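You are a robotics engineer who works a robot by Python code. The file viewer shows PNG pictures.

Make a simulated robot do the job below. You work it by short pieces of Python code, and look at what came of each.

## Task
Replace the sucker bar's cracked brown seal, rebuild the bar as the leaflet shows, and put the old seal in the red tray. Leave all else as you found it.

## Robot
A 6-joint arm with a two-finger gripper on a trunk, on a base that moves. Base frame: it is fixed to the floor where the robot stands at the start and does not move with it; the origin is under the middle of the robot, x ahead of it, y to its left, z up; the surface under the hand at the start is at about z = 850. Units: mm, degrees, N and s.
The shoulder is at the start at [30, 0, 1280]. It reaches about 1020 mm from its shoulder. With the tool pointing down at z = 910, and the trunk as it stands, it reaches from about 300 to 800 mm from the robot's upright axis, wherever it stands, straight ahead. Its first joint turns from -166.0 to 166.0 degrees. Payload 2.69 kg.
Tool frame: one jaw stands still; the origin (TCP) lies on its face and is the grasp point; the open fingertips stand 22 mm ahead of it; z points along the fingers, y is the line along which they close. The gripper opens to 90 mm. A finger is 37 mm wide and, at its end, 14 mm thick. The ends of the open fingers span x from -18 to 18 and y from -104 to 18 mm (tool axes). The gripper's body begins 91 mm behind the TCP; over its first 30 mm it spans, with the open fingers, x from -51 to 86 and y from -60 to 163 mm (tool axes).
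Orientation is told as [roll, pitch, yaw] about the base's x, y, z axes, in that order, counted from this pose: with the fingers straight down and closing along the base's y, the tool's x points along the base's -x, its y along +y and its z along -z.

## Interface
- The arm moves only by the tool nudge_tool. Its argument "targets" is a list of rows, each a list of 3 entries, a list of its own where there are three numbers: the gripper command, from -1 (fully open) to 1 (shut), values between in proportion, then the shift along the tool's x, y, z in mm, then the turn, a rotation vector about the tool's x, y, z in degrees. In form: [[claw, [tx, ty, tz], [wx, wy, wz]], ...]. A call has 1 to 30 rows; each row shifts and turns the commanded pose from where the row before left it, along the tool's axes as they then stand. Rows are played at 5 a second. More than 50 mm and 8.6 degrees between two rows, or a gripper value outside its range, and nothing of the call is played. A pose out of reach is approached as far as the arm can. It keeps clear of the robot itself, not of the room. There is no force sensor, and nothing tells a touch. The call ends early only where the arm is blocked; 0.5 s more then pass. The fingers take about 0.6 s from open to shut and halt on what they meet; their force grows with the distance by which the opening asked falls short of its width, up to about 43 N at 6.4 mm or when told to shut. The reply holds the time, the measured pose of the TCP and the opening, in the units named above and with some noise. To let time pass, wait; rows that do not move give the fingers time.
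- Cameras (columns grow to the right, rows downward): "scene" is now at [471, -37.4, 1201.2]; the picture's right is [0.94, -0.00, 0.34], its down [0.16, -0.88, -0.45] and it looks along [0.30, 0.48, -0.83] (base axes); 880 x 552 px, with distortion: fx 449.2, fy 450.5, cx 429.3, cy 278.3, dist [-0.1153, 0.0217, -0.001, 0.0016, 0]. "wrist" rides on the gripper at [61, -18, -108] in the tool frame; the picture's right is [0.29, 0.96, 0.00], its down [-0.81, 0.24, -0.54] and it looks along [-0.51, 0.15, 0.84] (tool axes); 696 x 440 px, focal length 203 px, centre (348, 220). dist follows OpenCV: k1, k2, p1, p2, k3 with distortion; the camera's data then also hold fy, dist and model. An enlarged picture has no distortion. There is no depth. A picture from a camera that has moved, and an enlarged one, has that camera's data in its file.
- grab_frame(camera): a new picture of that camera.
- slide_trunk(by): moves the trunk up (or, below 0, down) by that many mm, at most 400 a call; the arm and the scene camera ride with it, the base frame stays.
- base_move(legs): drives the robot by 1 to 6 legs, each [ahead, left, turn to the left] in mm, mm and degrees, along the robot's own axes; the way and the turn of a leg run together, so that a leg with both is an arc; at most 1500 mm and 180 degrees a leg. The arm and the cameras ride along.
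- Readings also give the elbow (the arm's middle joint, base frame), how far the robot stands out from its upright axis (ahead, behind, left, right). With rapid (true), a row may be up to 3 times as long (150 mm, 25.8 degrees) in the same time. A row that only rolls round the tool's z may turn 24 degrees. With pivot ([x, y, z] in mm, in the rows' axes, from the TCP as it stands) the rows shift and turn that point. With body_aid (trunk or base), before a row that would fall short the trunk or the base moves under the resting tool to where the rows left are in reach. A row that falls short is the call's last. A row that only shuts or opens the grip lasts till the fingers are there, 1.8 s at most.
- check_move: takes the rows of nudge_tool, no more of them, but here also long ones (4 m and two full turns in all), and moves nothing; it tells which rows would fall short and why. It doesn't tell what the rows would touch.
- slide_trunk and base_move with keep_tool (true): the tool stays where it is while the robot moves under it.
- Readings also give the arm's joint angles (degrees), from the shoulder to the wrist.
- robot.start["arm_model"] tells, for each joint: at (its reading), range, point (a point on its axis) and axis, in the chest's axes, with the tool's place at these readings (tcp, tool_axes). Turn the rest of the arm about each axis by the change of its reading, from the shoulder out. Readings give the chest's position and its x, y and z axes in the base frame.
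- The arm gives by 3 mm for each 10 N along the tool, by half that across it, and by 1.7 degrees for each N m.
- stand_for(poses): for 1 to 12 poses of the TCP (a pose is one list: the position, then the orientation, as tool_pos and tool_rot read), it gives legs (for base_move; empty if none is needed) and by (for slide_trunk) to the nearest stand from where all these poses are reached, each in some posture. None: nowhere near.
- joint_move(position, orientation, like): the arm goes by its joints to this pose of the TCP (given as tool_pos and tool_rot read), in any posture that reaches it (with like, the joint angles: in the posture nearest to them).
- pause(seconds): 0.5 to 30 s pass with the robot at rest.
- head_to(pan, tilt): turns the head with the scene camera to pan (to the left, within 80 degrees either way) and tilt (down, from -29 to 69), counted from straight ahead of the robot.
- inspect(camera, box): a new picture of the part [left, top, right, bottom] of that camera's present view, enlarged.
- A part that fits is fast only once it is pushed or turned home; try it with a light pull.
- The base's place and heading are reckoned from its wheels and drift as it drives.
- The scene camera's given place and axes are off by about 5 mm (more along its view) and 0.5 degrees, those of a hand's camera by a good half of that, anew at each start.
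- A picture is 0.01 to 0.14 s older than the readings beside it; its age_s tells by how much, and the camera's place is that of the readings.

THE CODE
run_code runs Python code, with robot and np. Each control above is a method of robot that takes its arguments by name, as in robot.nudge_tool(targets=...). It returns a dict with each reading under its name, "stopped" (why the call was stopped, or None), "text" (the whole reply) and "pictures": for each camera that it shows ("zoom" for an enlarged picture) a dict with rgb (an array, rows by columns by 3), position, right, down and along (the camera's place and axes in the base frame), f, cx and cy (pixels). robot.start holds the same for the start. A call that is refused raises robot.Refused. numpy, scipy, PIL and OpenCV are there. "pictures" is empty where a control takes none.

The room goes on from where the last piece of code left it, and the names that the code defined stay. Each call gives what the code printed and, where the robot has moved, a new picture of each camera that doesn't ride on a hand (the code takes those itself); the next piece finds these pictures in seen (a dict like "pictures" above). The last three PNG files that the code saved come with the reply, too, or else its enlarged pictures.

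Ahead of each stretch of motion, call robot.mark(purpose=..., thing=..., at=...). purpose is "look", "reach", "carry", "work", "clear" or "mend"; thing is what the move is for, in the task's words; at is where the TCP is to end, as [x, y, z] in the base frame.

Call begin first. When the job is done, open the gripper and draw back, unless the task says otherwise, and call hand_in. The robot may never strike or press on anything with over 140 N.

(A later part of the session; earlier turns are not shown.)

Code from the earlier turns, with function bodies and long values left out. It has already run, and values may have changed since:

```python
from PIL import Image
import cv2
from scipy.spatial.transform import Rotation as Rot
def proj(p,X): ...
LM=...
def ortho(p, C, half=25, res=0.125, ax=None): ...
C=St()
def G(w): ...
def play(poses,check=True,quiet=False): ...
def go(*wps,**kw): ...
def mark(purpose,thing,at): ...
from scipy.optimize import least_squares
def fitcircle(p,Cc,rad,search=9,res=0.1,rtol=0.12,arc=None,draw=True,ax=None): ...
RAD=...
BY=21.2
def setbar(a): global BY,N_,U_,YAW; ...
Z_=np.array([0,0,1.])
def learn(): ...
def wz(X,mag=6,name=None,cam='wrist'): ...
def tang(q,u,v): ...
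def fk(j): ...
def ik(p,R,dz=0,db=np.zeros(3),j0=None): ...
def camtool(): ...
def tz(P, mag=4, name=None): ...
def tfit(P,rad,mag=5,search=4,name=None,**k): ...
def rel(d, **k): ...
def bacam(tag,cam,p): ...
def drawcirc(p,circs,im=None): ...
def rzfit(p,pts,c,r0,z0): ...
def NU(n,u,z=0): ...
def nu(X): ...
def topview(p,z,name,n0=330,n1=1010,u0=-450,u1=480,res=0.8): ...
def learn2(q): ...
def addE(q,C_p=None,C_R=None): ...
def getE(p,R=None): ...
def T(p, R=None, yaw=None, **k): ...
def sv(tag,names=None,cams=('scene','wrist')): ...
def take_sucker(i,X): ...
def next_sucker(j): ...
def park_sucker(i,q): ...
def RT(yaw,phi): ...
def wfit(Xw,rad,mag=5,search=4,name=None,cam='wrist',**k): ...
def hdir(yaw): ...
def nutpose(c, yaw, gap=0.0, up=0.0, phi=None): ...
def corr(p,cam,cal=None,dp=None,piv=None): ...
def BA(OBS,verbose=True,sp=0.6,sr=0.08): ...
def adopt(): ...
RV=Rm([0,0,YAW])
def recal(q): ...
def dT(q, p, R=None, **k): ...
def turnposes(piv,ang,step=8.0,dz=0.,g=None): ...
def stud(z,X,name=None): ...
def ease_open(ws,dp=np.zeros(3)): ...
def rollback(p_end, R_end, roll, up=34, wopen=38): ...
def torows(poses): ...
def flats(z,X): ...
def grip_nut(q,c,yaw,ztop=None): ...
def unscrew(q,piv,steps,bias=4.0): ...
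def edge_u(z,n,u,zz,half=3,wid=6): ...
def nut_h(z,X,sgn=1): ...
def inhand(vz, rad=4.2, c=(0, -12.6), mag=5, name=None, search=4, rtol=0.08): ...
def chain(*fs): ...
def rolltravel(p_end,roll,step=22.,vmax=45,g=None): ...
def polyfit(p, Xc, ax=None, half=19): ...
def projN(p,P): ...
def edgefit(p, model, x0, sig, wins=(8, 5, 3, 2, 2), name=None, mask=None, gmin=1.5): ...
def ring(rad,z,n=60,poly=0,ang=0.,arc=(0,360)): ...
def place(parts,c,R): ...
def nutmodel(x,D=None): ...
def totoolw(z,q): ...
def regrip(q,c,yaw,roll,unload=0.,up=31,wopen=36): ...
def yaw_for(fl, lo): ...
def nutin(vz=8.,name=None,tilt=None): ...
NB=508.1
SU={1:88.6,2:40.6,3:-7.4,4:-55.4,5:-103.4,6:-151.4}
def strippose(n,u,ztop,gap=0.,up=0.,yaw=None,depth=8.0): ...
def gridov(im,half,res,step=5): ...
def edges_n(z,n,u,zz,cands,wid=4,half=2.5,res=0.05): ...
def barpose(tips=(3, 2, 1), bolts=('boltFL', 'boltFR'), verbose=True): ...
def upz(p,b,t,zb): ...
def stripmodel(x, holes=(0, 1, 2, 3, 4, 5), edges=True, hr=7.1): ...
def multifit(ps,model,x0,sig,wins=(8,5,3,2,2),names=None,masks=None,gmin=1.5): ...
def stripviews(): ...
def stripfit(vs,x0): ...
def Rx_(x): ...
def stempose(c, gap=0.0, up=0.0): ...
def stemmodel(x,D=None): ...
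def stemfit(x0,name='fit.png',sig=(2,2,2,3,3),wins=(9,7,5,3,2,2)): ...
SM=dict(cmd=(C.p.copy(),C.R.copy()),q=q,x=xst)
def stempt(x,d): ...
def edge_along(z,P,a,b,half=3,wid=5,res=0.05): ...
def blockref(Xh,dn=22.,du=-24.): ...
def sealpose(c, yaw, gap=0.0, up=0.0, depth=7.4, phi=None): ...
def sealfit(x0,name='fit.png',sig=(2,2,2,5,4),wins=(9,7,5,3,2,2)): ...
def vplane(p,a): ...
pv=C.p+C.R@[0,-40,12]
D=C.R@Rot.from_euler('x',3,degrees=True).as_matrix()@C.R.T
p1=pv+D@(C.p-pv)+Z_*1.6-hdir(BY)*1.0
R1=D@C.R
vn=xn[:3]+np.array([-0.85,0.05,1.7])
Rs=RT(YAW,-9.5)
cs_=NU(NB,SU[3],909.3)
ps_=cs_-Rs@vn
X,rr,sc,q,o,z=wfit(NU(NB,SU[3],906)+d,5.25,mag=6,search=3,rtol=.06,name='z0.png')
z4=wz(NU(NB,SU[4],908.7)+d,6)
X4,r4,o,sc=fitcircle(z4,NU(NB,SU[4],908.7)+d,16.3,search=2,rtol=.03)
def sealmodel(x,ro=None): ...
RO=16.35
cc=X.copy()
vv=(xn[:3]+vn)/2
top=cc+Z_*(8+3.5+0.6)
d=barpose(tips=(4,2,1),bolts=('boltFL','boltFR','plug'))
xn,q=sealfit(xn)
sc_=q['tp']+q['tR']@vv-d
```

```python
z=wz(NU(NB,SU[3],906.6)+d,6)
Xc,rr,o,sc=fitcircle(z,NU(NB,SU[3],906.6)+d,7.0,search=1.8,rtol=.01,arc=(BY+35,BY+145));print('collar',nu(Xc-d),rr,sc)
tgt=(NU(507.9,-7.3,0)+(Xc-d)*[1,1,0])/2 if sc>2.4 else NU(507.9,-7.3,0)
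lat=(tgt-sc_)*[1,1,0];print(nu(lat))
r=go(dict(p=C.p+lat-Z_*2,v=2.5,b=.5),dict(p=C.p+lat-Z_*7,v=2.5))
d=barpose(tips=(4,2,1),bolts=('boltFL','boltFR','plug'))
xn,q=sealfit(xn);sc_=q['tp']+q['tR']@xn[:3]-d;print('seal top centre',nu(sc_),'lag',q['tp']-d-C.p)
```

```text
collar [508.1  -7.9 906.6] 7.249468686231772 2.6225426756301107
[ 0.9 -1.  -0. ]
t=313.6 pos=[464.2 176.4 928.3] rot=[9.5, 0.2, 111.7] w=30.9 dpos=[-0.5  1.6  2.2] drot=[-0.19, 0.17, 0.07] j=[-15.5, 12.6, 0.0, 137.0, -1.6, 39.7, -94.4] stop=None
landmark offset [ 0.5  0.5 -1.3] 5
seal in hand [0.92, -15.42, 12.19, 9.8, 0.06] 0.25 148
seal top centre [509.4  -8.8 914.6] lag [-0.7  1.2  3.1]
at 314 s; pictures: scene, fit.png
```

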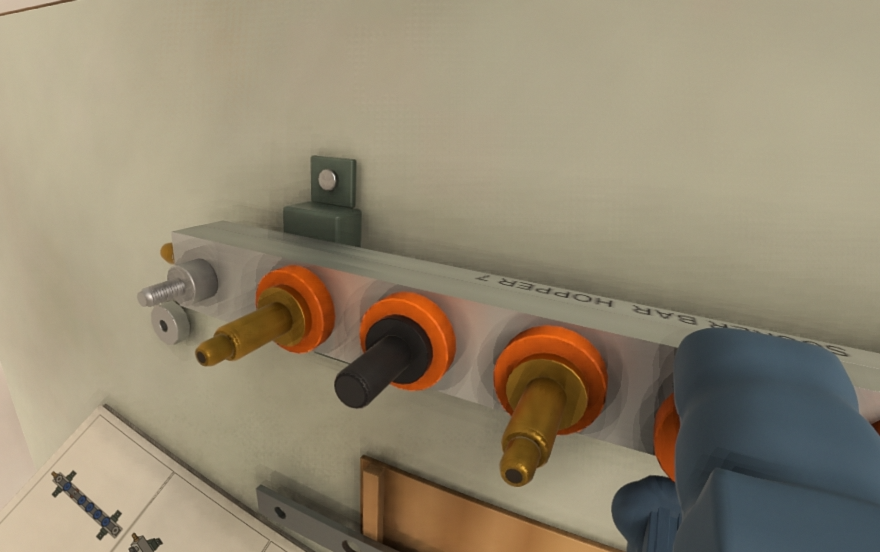

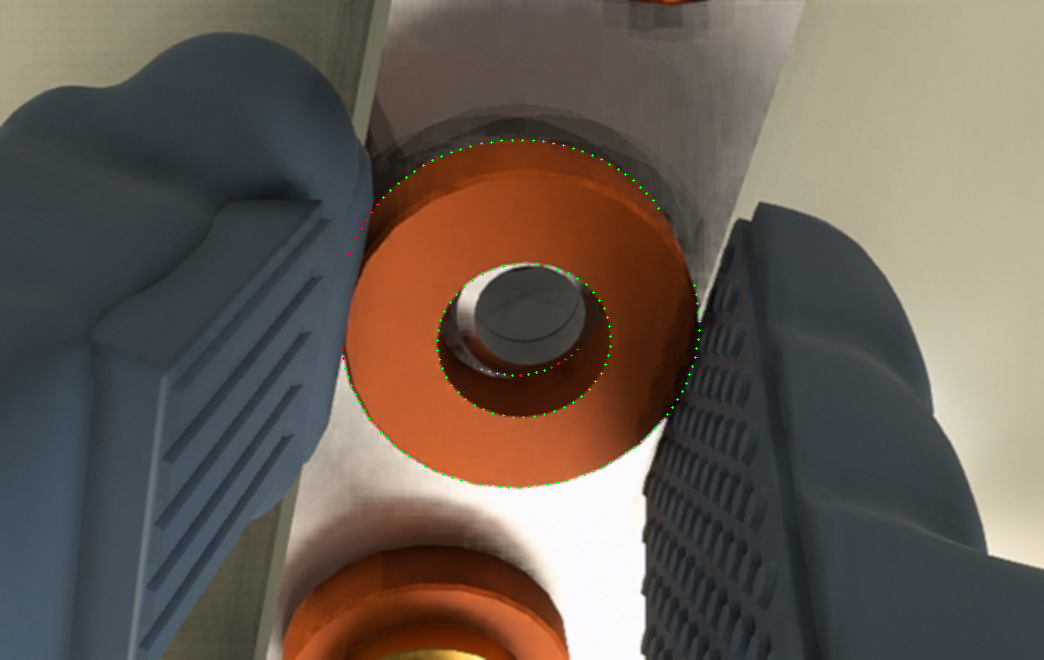

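```python
lat=(NU(508.0,-7.4,0)-sc_)*[1,1,0];print(nu(lat))
mark('work','new seal',ps_)
r=play([(C.p+Z_*1.0+lat*f,C.R,C.g) for f in(0.25,0.5,0.75,1.0,1.15)],check=False)
d=barpose(tips=(4,2,1),bolts=('boltFL','boltFR','plug'))
xn,q=sealfit(xn);sc_=q['tp']+q['tR']@xn[:3]-d;print('seal top centre',nu(sc_),'lag',q['tp']-d-C.p)
```

```text
[-1.4  1.4 -0. ]
t=314.8 pos=[464.6 176.8 927.9] rot=[9.3, 0.2, 111.6] w=30.9 dpos=[2.  1.1 0.8] drot=[-0.12, -0.02, -0.03] j=[-15.8, 12.4, 0.0, 137.3, -1.8, 39.5, -94.0] stop=None
landmark offset [ 0.6  0.6 -0. ] 4
seal in hand [0.93, -15.44, 12.19, 9.99, -0.19] 0.26 154
seal top centre [509.1  -7.7 914.3] lag [0.7 1.2 1.7]
at 315 s; pictures: scene, fit.png
```

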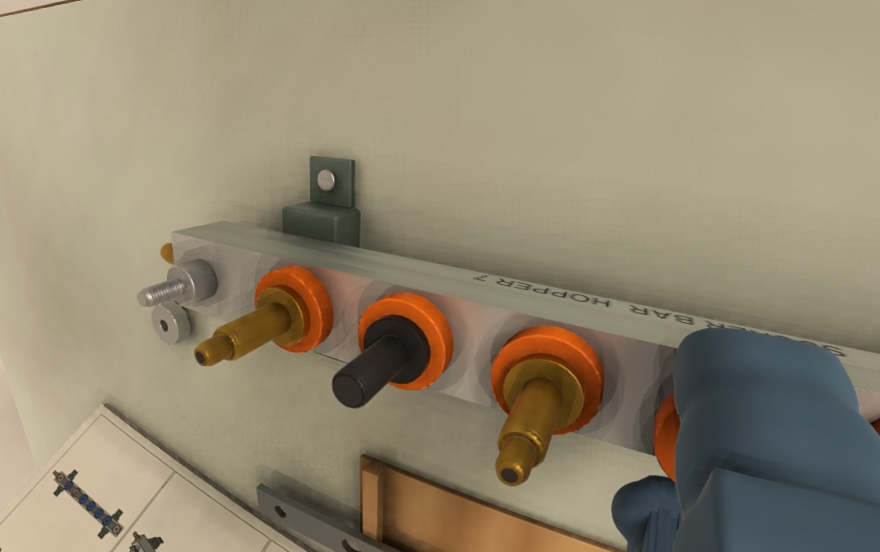

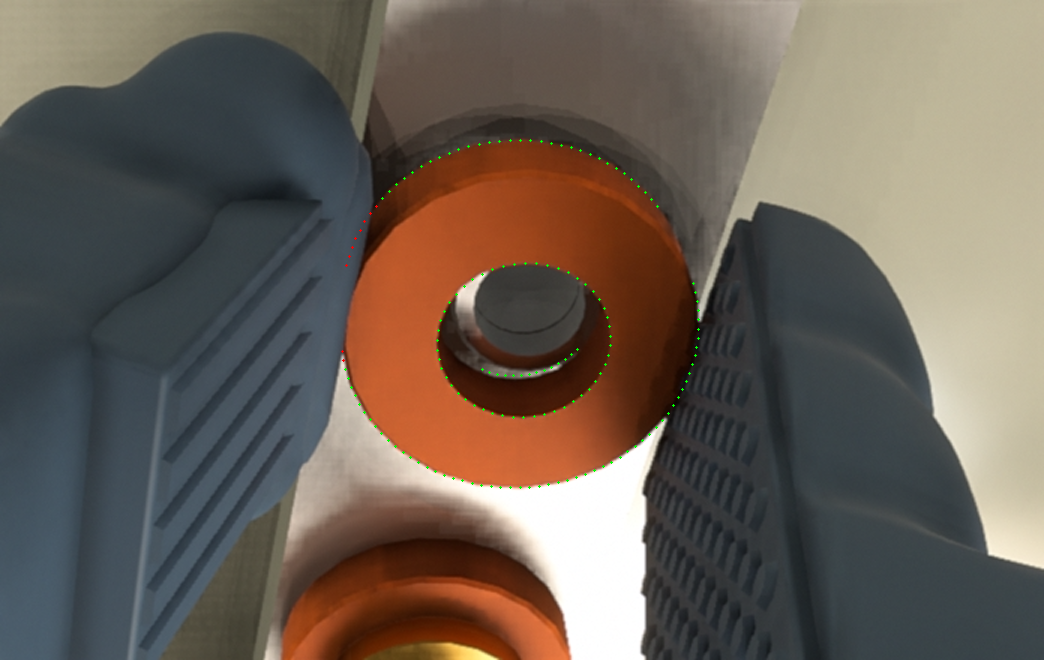

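```python
lat=NU(-1.5,0.1,0)
r=play([(C.p+lat*f-Z_*0.4*f,C.R,C.g) for f in(0.33,0.66,1.0)],check=False)
d=barpose(tips=(4,2,1),bolts=('boltFL','boltFR','plug'))
xn,q=sealfit(xn);sc_=q['tp']+q['tR']@xn[:3]-d;print('seal top centre',nu(sc_),'lag',q['tp']-d-C.p)
if sc_[2]<913.3:
    r=go(dict(p=C.p-Z_*(sc_[2]-909.3+1.2),v=2.5))
    d=barpose(tips=(4,2,1),bolts=('boltFL','boltFR','plug'))
    xn,q=sealfit(xn);sc_=q['tp']+q['tR']@xn[:3]-d;print('seal top centre',nu(sc_),'lag',q['tp']-d-C.p)
```

```text
t=315.5 pos=[462.5 178.2 928.3] rot=[9.3, 0.3, 111.6] w=30.9 dpos=[1.4 3.  1.6] drot=[-0.21, -0.05, -0.03] j=[-16.0, 12.3, 0.0, 137.6, -1.8, 39.3, -93.8] stop=None
landmark offset [ 0.3  0.4 -0.1] 5
seal in hand [0.88, -15.45, 12.34, 9.61, -0.5] 0.25 155
seal top centre [507.7  -6.8 913.7] lag [0.5 2.  1.7]
at 316 s; pictures: scene, fit.png
```

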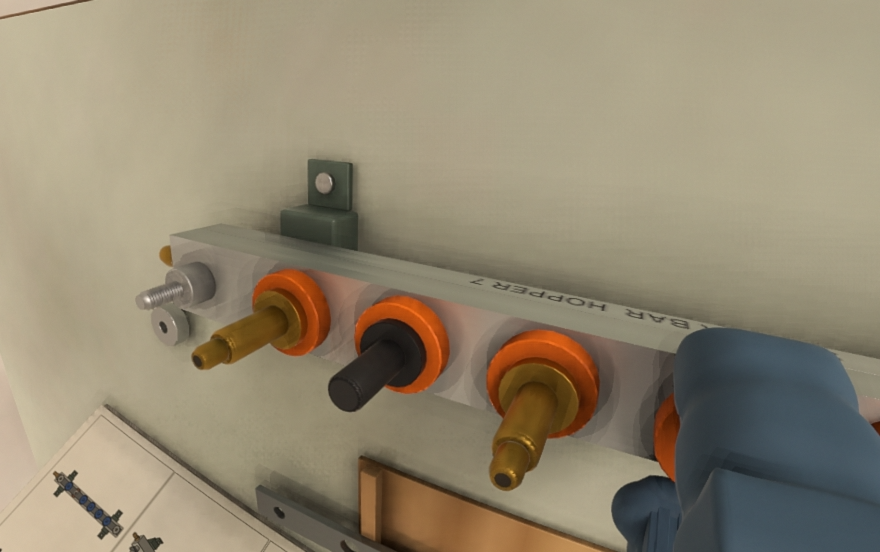

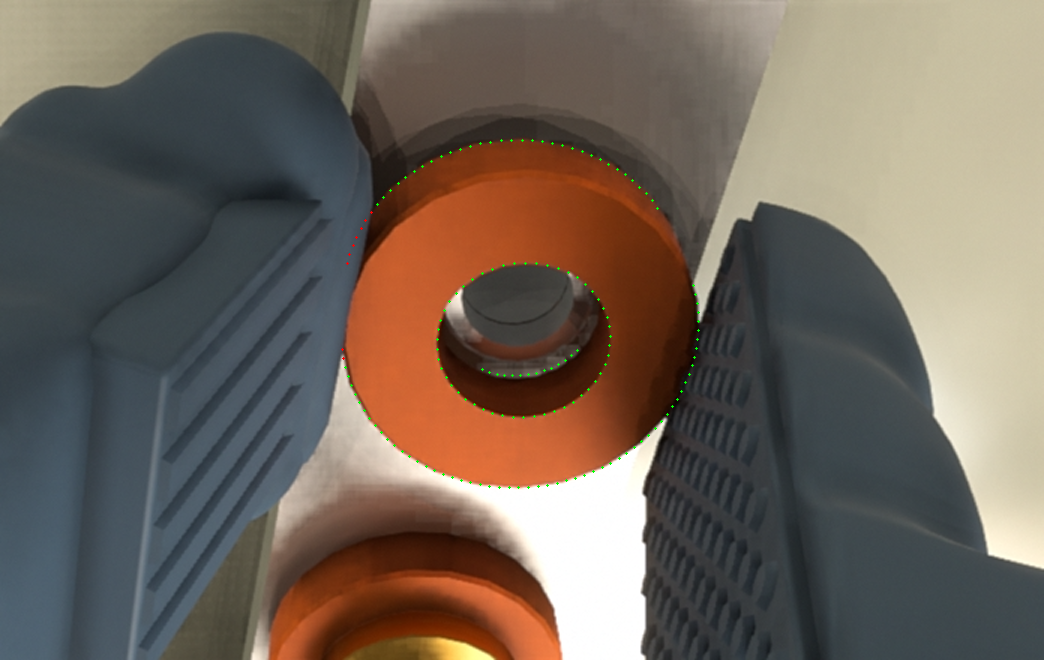

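```python
def collar_off(xn):
    Rn=Rot.from_rotvec([xn[3],xn[4],0],degrees=True).as_matrix();b=xn[:3]+Rn@[0,0,8]
    zq=tz(b,6);a,c=Rn[:,0],Rn[:,1]
    X,rr,o,sc=fitcircle(zq,b,5.25,search=2,rtol=.02,ax=(a,c),arc=(80,280),res=.05)
    im=ortho(zq,b,11,.04,(a,c)).copy();cv2.circle(im,(275,275),int(7.93/.04),(0,255,0),1);cv2.circle(im,(275,275),int(7/.04),(0,255,255),1);cv2.circle(im,(275,275),int(5.25/.04),(0,0,255),1)
    Image.fromarray(im).save('m1.png');off=zq['tR']@(X-b);print('collar minus seal',nu(off),round(rr,2),round(sc,2));return off
off=collar_off(xn)
```

```text
collar minus seal [ 0.1 -0.7 -0. ] 5.36 2.19
at 316 s; pictures: m1.png
```

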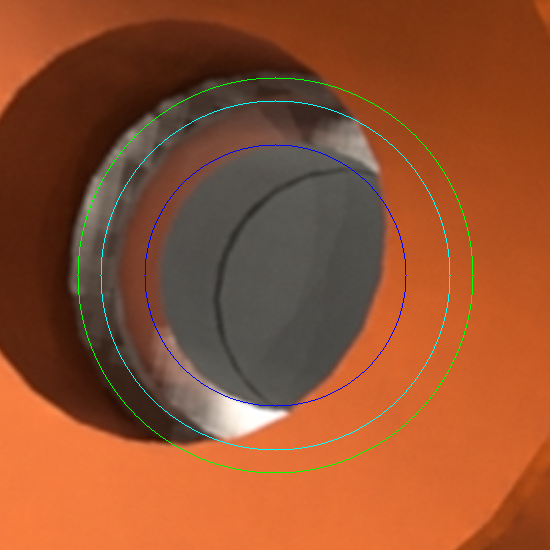

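```python
lat=NU(0.1,-1.0,0)
r=play([(C.p+lat*f-Z_*0.6*f,C.R,C.g) for f in(0.33,0.66,1.0)],check=False)
d=barpose(tips=(4,2,1),bolts=('boltFL','boltFR','plug'))
xn,q=sealfit(xn);sc_=q['tp']+q['tR']@xn[:3]-d;print('seal top centre',nu(sc_),'lag',q['tp']-d-C.p)
if sc_[2]<913.0:
    r=go(dict(p=C.p-Z_*(sc_[2]-909.3+1.2),v=2.5))
    d=barpose(tips=(4,2,1),bolts=('boltFL','boltFR','plug'))
    xn,q=sealfit(xn);sc_=q['tp']+q['tR']@xn[:3]-d;print('seal top centre',nu(sc_),'lag',q['tp']-d-C.p)
else: collar_off(xn)
```

```text
t=316.3 pos=[459.7 177.3 927.3] rot=[9.3, 0.2, 111.6] w=30.9 dpos=[-1.9  2.9  1.2] drot=[-0.12, -0.02, -0.03] j=[-15.8, 12.4, 0.0, 137.7, -1.7, 39.0, -94.1] stop=None
landmark offset [0.5 0.1 0.5] 5
seal in hand [0.87, -15.48, 12.32, 9.49, -0.36] 0.25 155
seal top centre [507.2  -7.4 912.6] lag [-0.2  2.   1.2]
t=316.9 pos=[461.9 176.9 924.1] rot=[9.3, 0.2, 111.6] w=30.9 dpos=[0.3 2.5 2.6] drot=[-0.12, -0.02, -0.03] j=[-15.7, 12.7, 0.0, 137.9, -1.8, 38.5, -94.1] stop=None
landmark offset [ 0.7  0.1 -0.3] 4
seal in hand [0.84, -15.48, 12.38, 9.4, -0.04] 0.21 153
seal top centre [507.1  -7.8 909.9] lag [-0.1  1.6  3.1]
at 317 s; pictures: scene, fit.png
```

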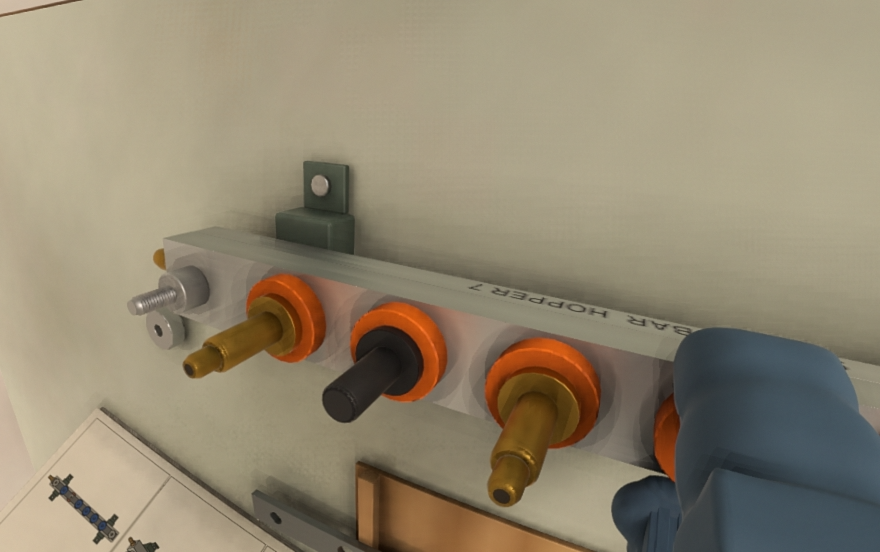

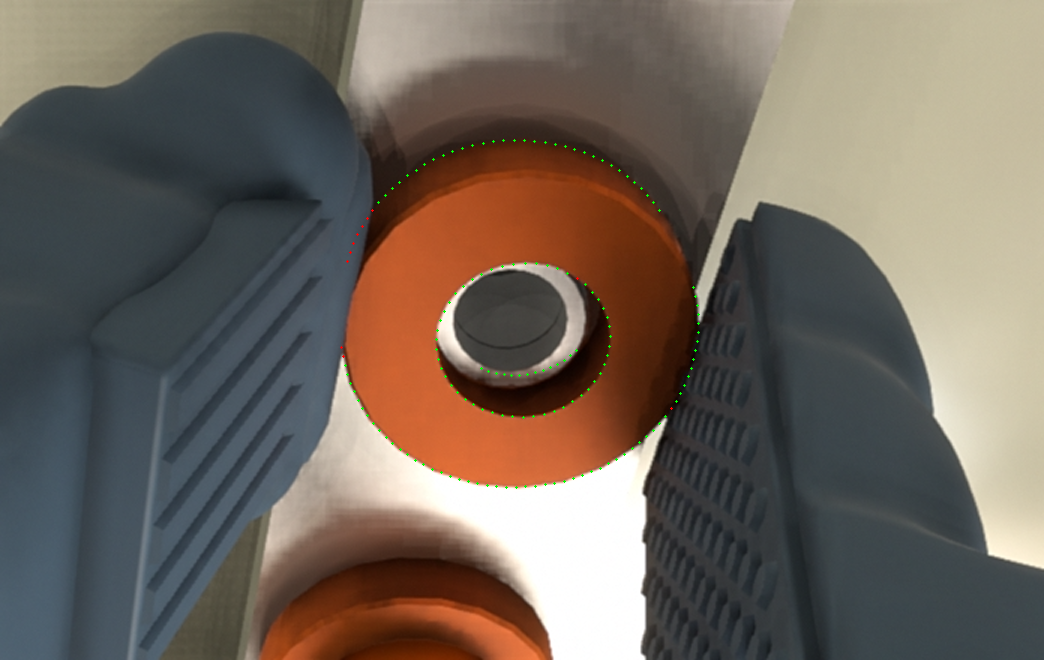

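```python
mark('clear','new seal',q['tp']+Z_*50)
play([(C.p+Z_*1.2,C.R,G(w)) for w in(27,31,35,39)],check=False)
d=barpose(tips=(4,2,1),bolts=('boltFL','boltFR','plug'))
xn2,q=sealfit(xn,'fit2.png');print('seal top centre',nu(q['tp']+q['tR']@xn2[:3]-d))
tip=SM['park']['tip'].copy();tip[2]=909.7
ph=stempose(tip,gap=6,up=20)
mark('reach','stem',stempose(tip))
go(dict(p=C.p-N_*3+Z_*5,v=8,b=2),dict(p=C.p-N_*3+Z_*62,b=22),T(NU(570,130,1000),R=RT(YAW,-3),w=28,b=50),T(ph+Z_*40-U_*8,R=RV,w=26,b=22),T(ph,R=RV,v=15))
X,rr,sc,q,o,z=wfit(tip,1.9,mag=6,search=5,rtol=.1,res=.05);print(nu(X),rr,sc,nu(q['tp']-ph));addE(q)
xs_,q=stemfit([*(q['tR'].T@(X-q['tp'])),0,0],sig=(2,2,1,2,2))
```

```text
t=318.2 pos=[460.5 176.1 923.3] rot=[9.6, 0.1, 111.7] w=39.1 dpos=[-1.1  1.7  0.6] drot=[-0.14, 0.3, 0.07] j=[-15.8, 13.1, 0.0, 137.6, -1.9, 38.9, -94.0] stop=None
landmark offset [ 1.  -0.1 -1.2] 5
seal in hand [0.93, -16.32, 11.79, 9.48, -0.48] 0.22 161
seal top centre [507.6  -7.8 909.4]
t=321.1 pos=[493.9 451.2 918. ] rot=[0.0, 0.1, 111.7] w=26.0 dpos=[-1.2  1.5 -2.3] drot=[-0.01, 0.17, -0.09] j=[-46.8, 26.8, 0.0, 114.2, -0.3, 39.1, -64.4] stop=None
[640.6 238.3 909.7] 1.9093494639317201 2.6697479946453573 [-1.8 -1.  -1.3]
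stem in hand [-0.99, -14.58, 9.55, 0.03, 0.03] 0.26 136
at 321 s; pictures: scene, fit2.png, fit.png
```

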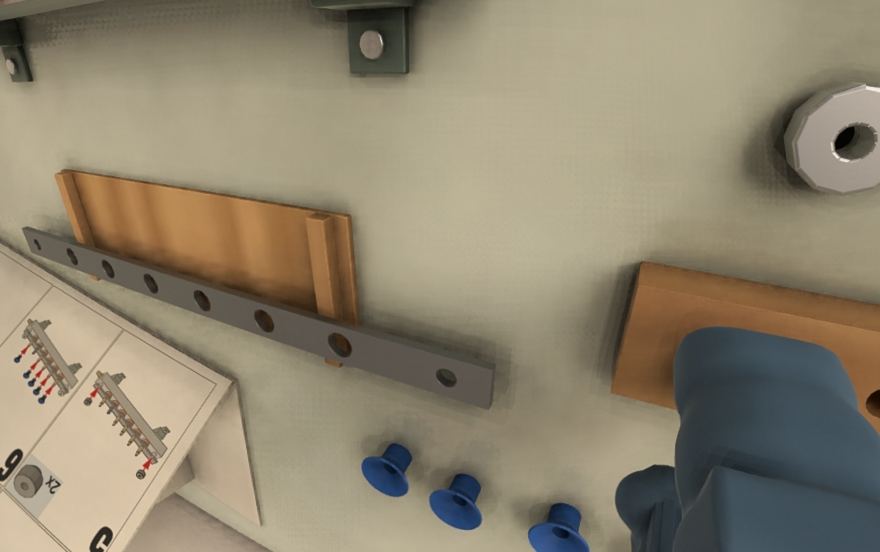

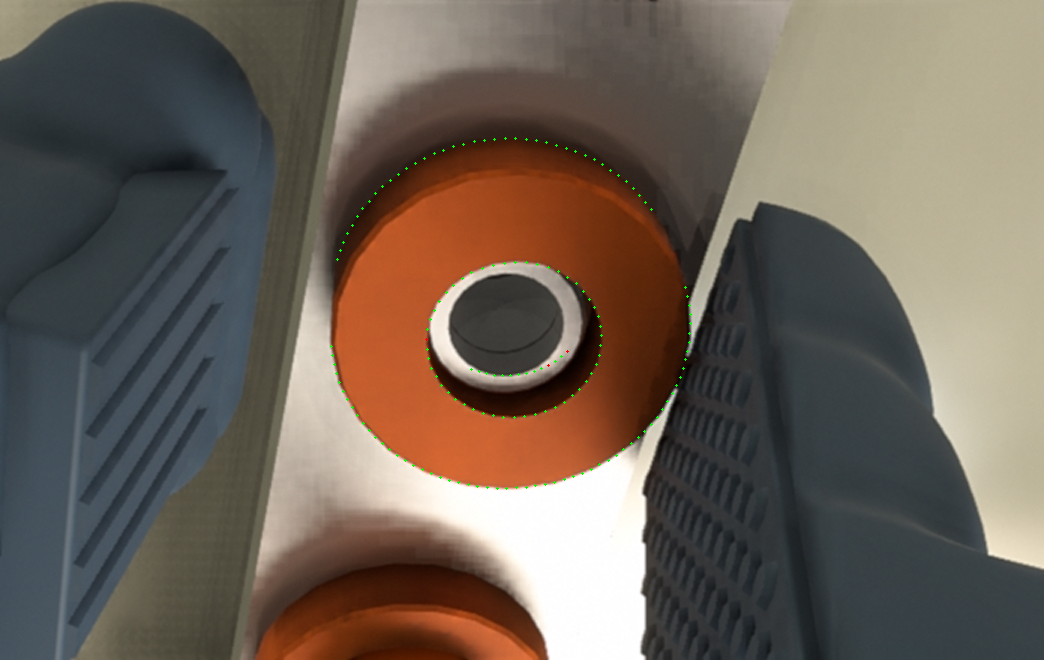

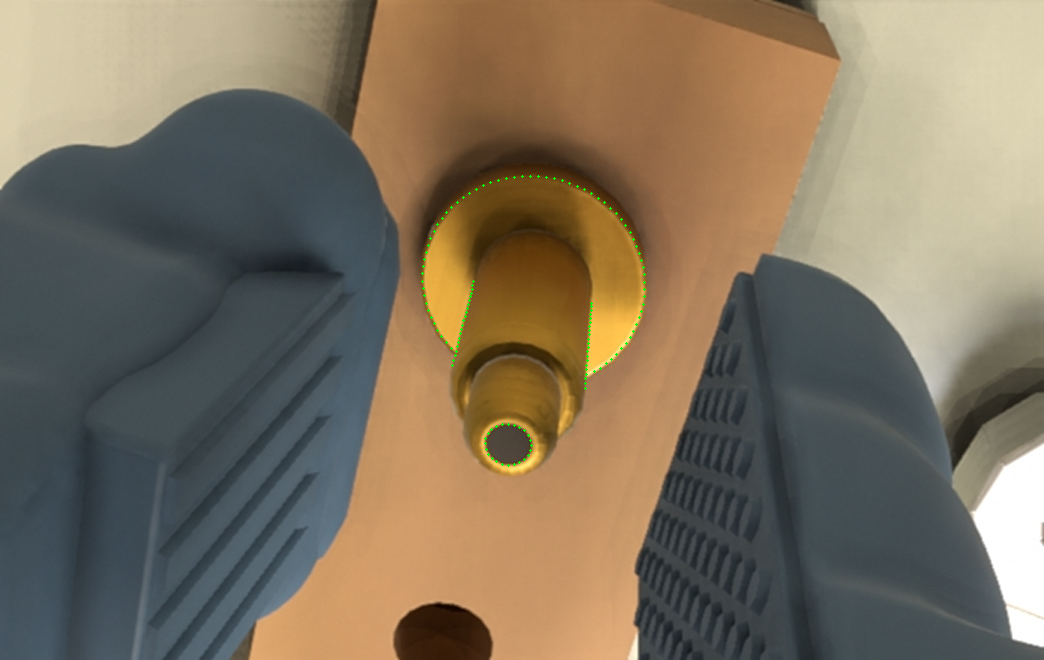

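```python
tip=q['tp']+q['tR']@xs_[:3]
pg=stempose(tip,gap=0.4);pa=stempose(tip,gap=3.2)
mark('reach','stem',pg)
go(dT(q,pa,RV,w=21,v=10,b=2),dT(q,pg,w=17,v=3),quiet=True)
Xt,rr,sc,q,o=tfit([0,-6,-10.2],1.9,mag=6,search=3,rtol=.1,res=.05)
xst,q=stemfit([*Xt,0,0],'fit2.png')
sh=N_*np.clip(-5.2-xst[1],0.5,3)
play([(C.p+sh,C.R,G(13)),(C.p+sh,C.R,G(9)),(C.p+sh,C.R,1.0),(C.p+sh,C.R,1.0)],check=False)
mark('carry','stem',stempose(NU(NB,SU[3],948.4)))
go(dict(p=C.p+Z_*26,v=7))
Xt,rr,sc,q,o=tfit([xst[0],-5,xst[2]],1.9,mag=6,search=2,rtol=.1,res=.05)
xst,q=stemfit([*Xt,0,0]);addE(q)
```

```text
stem in hand [0.66, -6.0, -9.61, -0.63, 0.54] 0.24 109
t=323.5 pos=[500.8 456.  899.5] rot=[0.6, 0.1, 111.7] w=9.9 dpos=[-2.4  2.  -1. ] drot=[-0.48, 0.75, -0.02] j=[-46.4, 29.9, 0.0, 112.5, 0.2, 38.1, -65.3] stop=None
t=325.5 pos=[501.6 455.7 924.4] rot=[0.1, 0.1, 111.6] w=9.9 dpos=[-1.6  1.7 -2.1] drot=[-0.29, 0.29, -0.12] j=[-46.4, 26.9, 0.0, 112.5, 0.0, 40.6, -65.1] stop=None
stem in hand [0.59, -4.87, -9.89, 0.76, 0.56] 0.22 54
at 325 s; pictures: scene, fit2.png, fit.png
```

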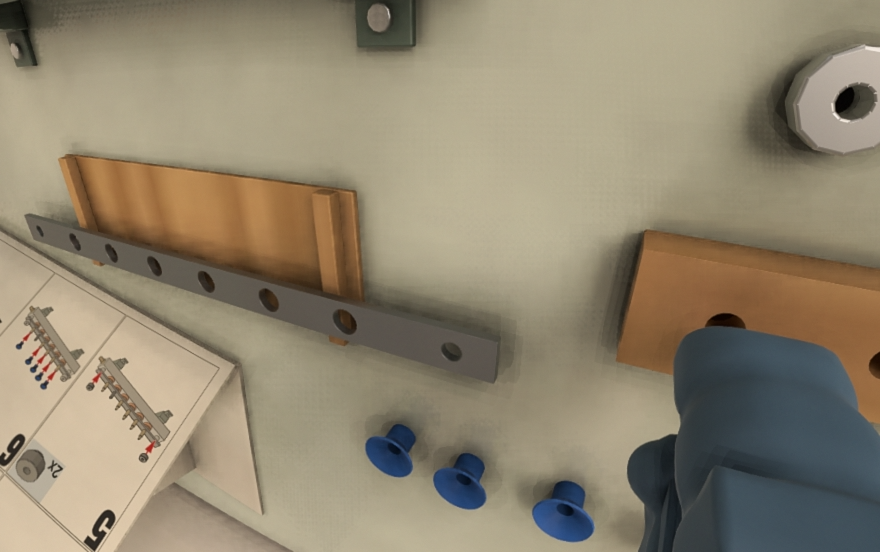

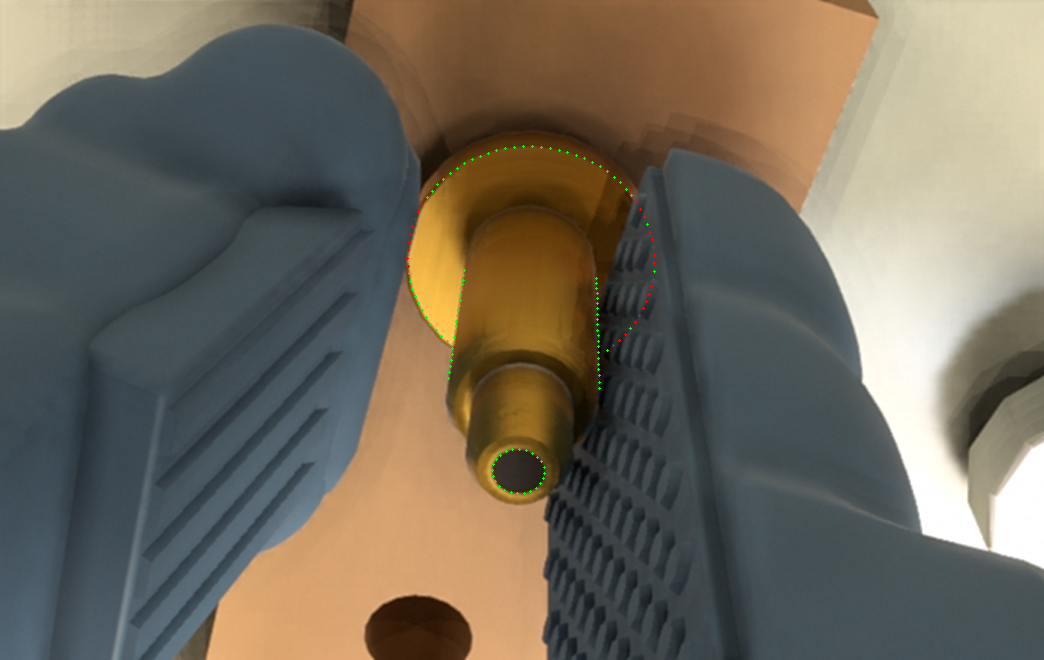

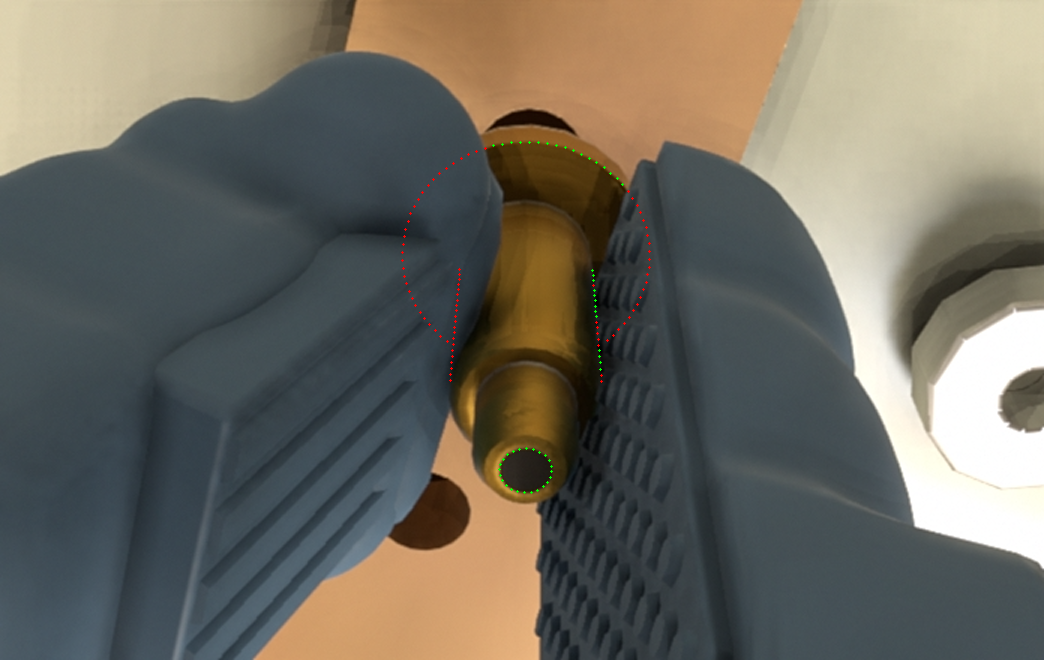

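```python
vf=stempt(xst,39.2);vb=stempt(xst,52)
cb=NU(508.0,-7.4,909.3);pp=cb-RV@vf
go(dict(p=C.p+Z_*35-U_*8,v=30,b=20),T(NU(580,120,1000),R=RV,b=50),T(pp+Z_*68+N_*22+U_*8,R=RV,b=28),T(pp+Z_*35,v=18))
def barpose(tips=(3,2,1),bolts=('boltFL','boltFR'),verbose=True,extra=()):
    obs=[]
    L_=[(NU(NB,SU[i],948.4),1.9,.1,.05) for i in tips]+[(LM[n],RAD[n],.06,.1) for n in bolts]+[(P,r_,.03,.1) for P,r_ in extra]
    p=corr(robot.grab_frame(camera='wrist')['pictures']['wrist'],'wrist')
    for Xw,rad,rt,res in L_:
        u,v=proj(p,Xw)
        if (Xw-p['position'])@p['along']<20 or not(4<u<692 and 4<v<390): continue
        z=wz(Xw,6);X,rr,o,sc=fitcircle(z,Xw,rad,search=3,rtol=rt,res=res)
        if sc>2.5: obs.append((Xw,z['position'],X,0.3))
    def f(d): return np.r_[np.concatenate([np.cross(P+d-o,(X-o)/np.linalg.norm(X-o))/s for P,o,X,s in obs]),d/1.0]
    d=least_squares(f,np.zeros(3)).x if obs else np.zeros(3)
    if verbose: print('landmark offset',nu(d),len(obs))
    return d
ALLB=('boltFL','boltFR','boltNL','boltNR','plug')
d=barpose(tips=(4,2,1,6),bolts=ALLB)
z=wz(NU(508,-7.4,906.6)+d,5,'z0.png');q=tz([0,-5,25]);addE(q)
Xc,rr,o,sc=fitcircle(z,NU(508,-7.4,906.6)+d,5.25,search=3,rtol=.04,arc=(BY+175,BY+365));print('collar',nu(Xc-d),rr,sc)
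Xs,rr,o,sc=fitcircle(z,NU(507.6,-7.8,901.7)+d,16.35,search=2,rtol=.005,arc=(BY+215,BY+335));print('seal foot',nu(Xs-d),rr,sc)
print('spigot end',nu(q['tp']+q['tR']@vb-d))
```

```text
t=328.7 pos=[470.6 178.7 973.2] rot=[0.1, 0.0, 111.6] w=9.9 dpos=[ 0.7  0.8 -0.1] drot=[-0.07, 0.28, -0.04] j=[-15.0, 2.5, 0.0, 139.4, -0.1, 38.1, -96.4] stop=None
landmark offset [ 0.4  0.3 -0.4] 3
collar [508.   -7.8 906.6] 5.292706444019547 2.8284271247461903
seal foot [505.9  -4.1 901.7] 17.737450176503444 2.78075874083794
spigot end [509.1  -8.6 932.3]
at 329 s; pictures: scene, z0.png
```

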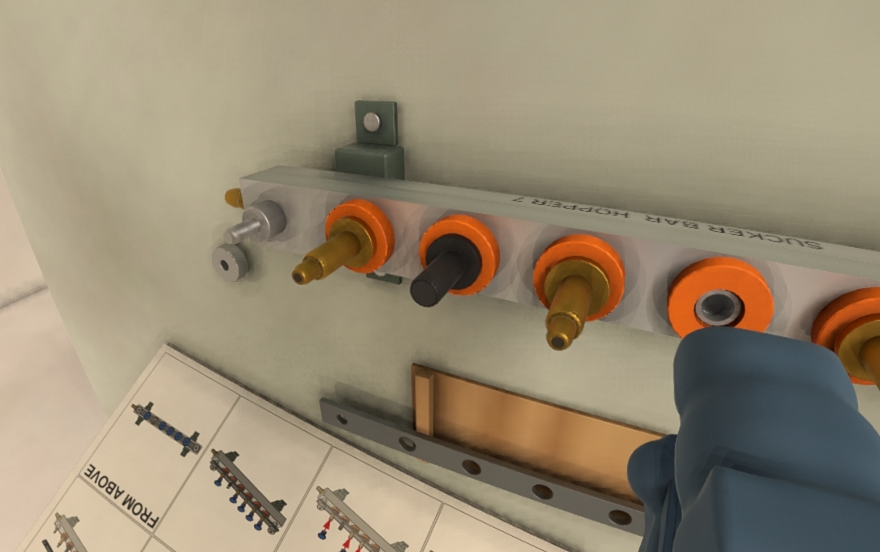

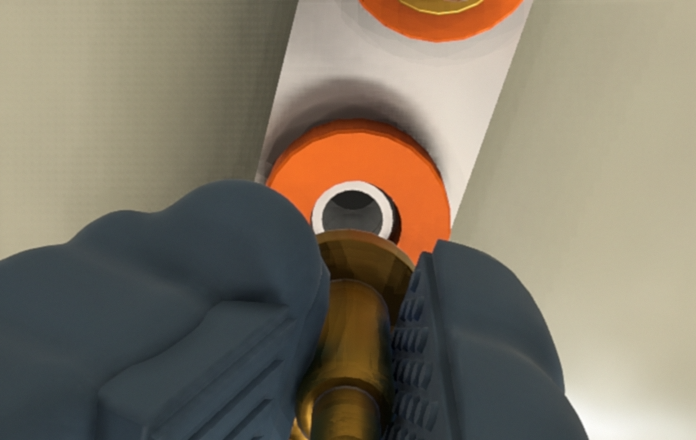

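```python
cc=NU(508.0,-7.7,906.6)
def stem_state():
    d=barpose(tips=(4,2,1,6),bolts=ALLB,verbose=False);q=tz([0,-5,25],4,'z0.png')
    e=q['tp']+q['tR']@vb-d;print('spigot end',nu(e),'off',nu(cc-e)[:2],'lag',q['tp']-d-C.p);return e,q,d
e=q['tp']+q['tR']@vb-d
go(dict(p=C.p+(cc-e)+Z_*3.5,v=8),quiet=True)
e,q,d=stem_state()
```

```text
spigot end [506.1  -7.6 910. ] off [ 1.9 -0.1] lag [-0.9  0.5  1. ]
at 330 s; pictures: scene, z0.png
```

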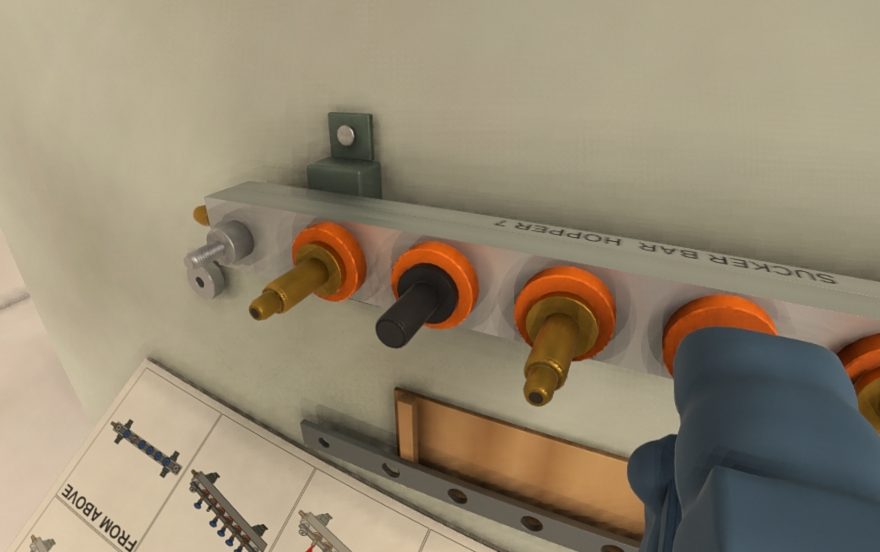

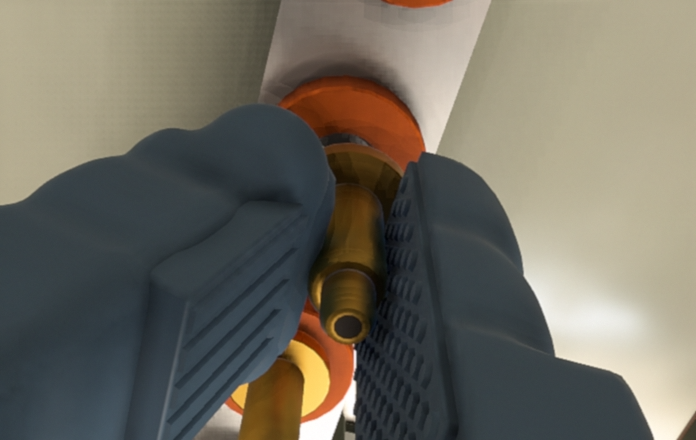

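```python
import inspect as I_
for k in range(3): e,q,d=stem_state()
print(vf,vb,xst,C.p,C.g, nu(cc))
print(robot.grab_frame(camera='wrist')['text'][:1500])
Image.fromarray(robot.grab_frame(camera='wrist')['pictures']['wrist']['rgb']).resize((1392,880)).save('w.png')
```

```text
spigot end [506.1  -7.6 910. ] off [ 1.9 -0.1] lag [-0.9  0.5  1. ]
spigot end [506.1  -7.6 910. ] off [ 1.9 -0.1] lag [-0.9  0.5  1. ]
spigot end [506.1  -7.6 910. ] off [ 1.9 -0.1] lag [-0.9  0.5  1. ]
[ 1.  -5.4 29.3] [ 1.1 -5.6 42.1] [ 0.6 -4.9 -9.9  0.8  0.6] [468.6 178.3 951. ] 1.0 [508.   -7.7 906.6]
taken
at 330 s; pictures: z0.png, w.png
```

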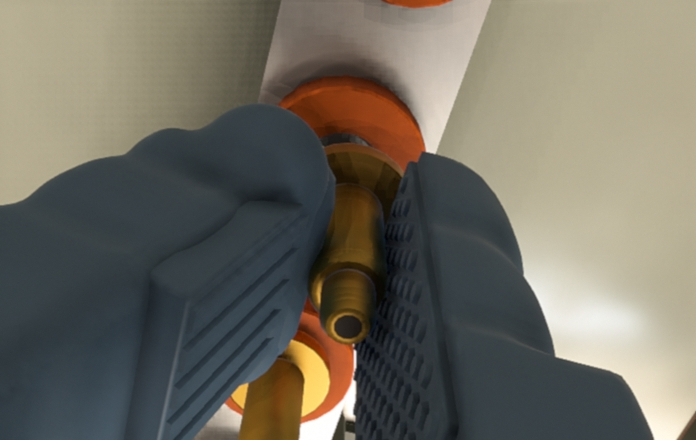

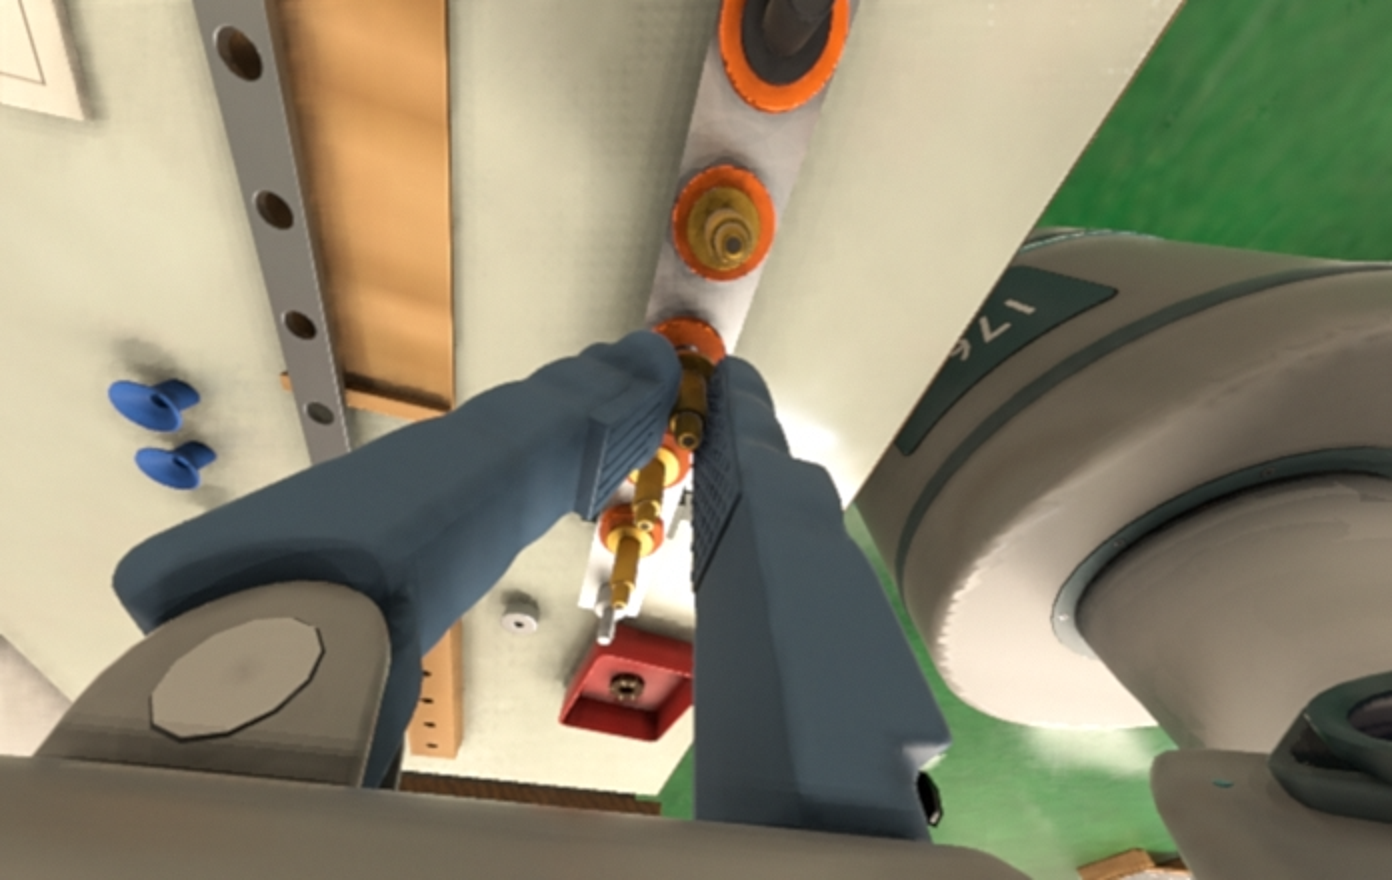

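```python
mark('carry','stem',C.p+N_*1.8-Z_*13.7)
go(dict(p=C.p+N_*1.7-U_*0.1-Z_*1.8,v=3))
e,q,d=stem_state()
```

```text
t=330.4 pos=[469.8 180.4 951.3] rot=[0.1, 0.0, 111.6] w=9.9 dpos=[-0.4  1.5  2.1] drot=[-0.07, 0.28, -0.04] j=[-15.2, 5.5, 0.0, 141.0, -0.1, 33.6, -96.2] stop=None
spigot end [508.1  -7.3 908.9] off [-0.1 -0.4] lag [-0.9  1.1  1.7]
at 330 s; pictures: scene, z0.png
```

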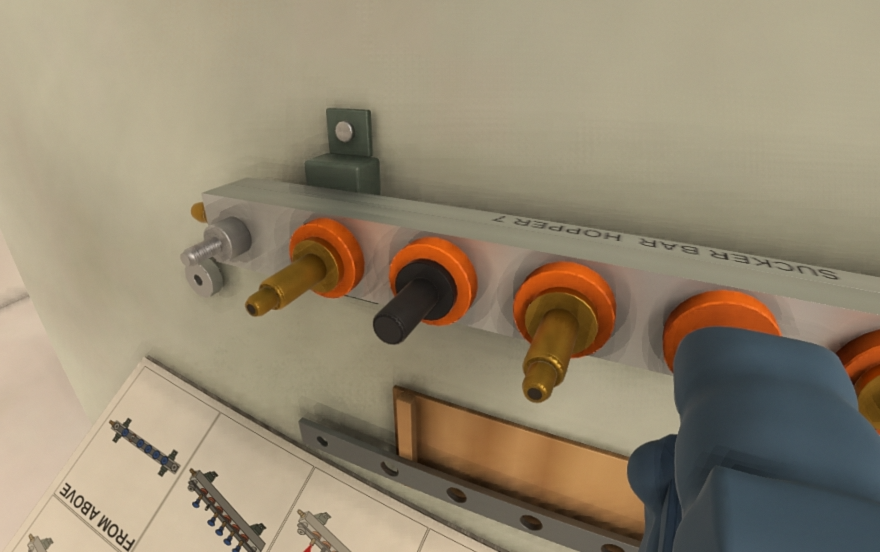

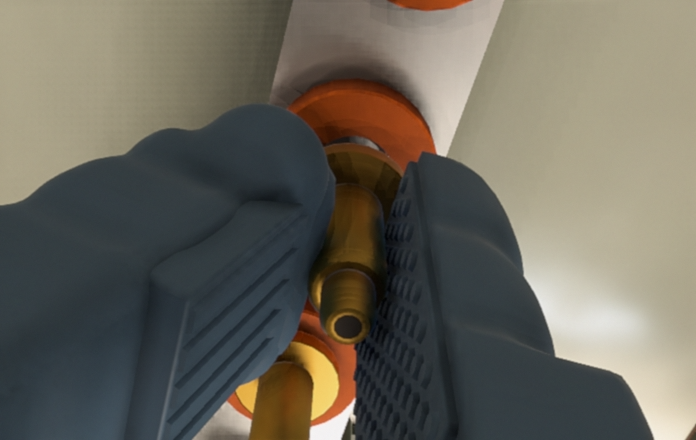

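```python
go(dict(p=C.p-U_*0.3-Z_*6.5,v=3))
e,q,d=stem_state()
xs2,_=stemfit(xst)
```

```text
t=331.3 pos=[470.7 180.3 943.8] rot=[0.5, 0.0, 111.7] w=9.9 dpos=[0.4 1.7 1.1] drot=[-0.22, 0.65, 0.06] j=[-15.1, 6.7, 0.0, 141.1, 0.0, 32.5, -96.4] stop=None
spigot end [508.4  -7.8 902. ] off [-0.4  0.1] lag [-0.3  1.   1.4]
stem in hand [0.71, -4.92, -10.08, 0.62, 0.51] 0.15 42
at 331 s; pictures: scene, z0.png, fit.png
```

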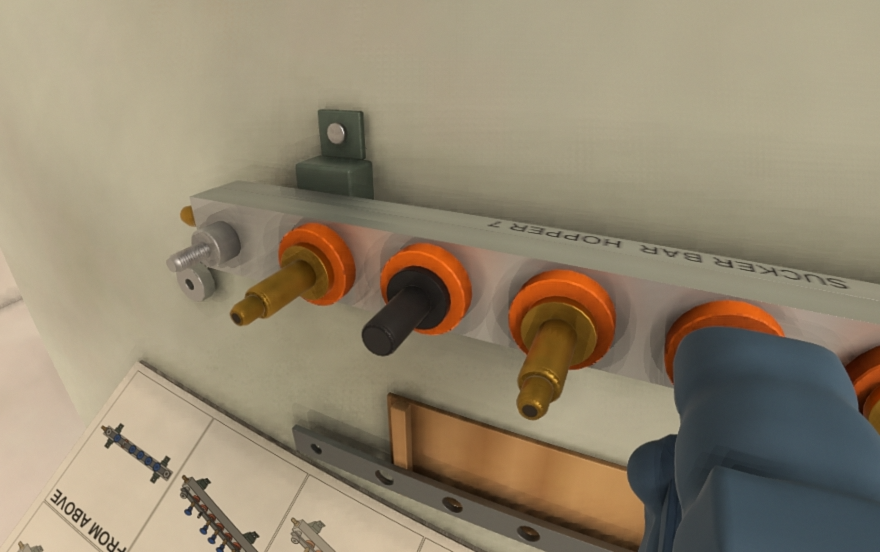

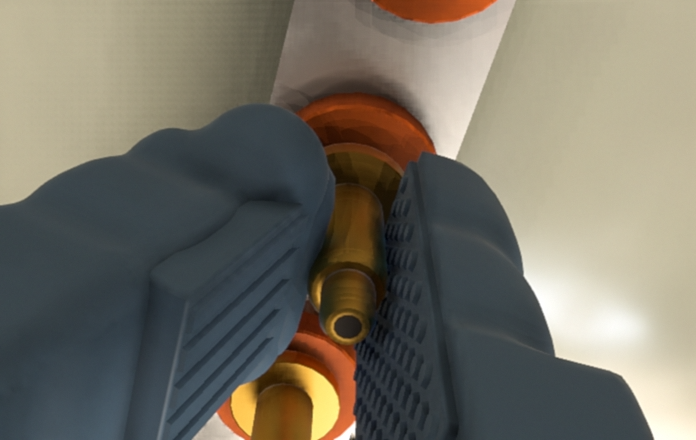

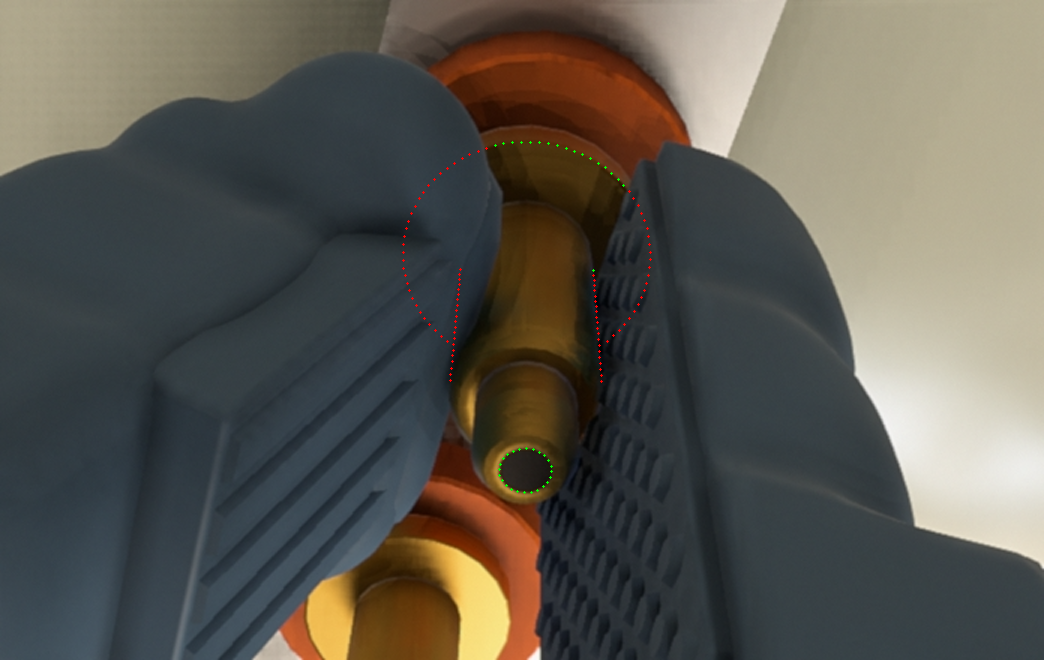

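```python
go(dict(p=C.p-N_*0.2-Z_*6.6,v=3))
e,q,d=stem_state()
xs2,_=stemfit(xst)
print('tip',nu(q['tp']+q['tR']@xs2[:3]-d))
```

```text
t=332.1 pos=[469.3 180.3 938.8] rot=[0.5, 0.1, 111.7] w=9.9 dpos=[-0.8  1.8  2.7] drot=[-0.31, 0.61, 0.06] j=[-15.3, 7.6, 0.0, 141.3, -0.3, 31.4, -95.9] stop=None
spigot end [508.4  -7.4 896.2] off [-0.4 -0.3] lag [-0.3  1.5  2.2]
stem in hand [0.71, -4.93, -10.09, 0.54, 0.51] 0.21 43
tip [508.   -6.9 948.4]
at 332 s; pictures: scene, z0.png, fit.png
```

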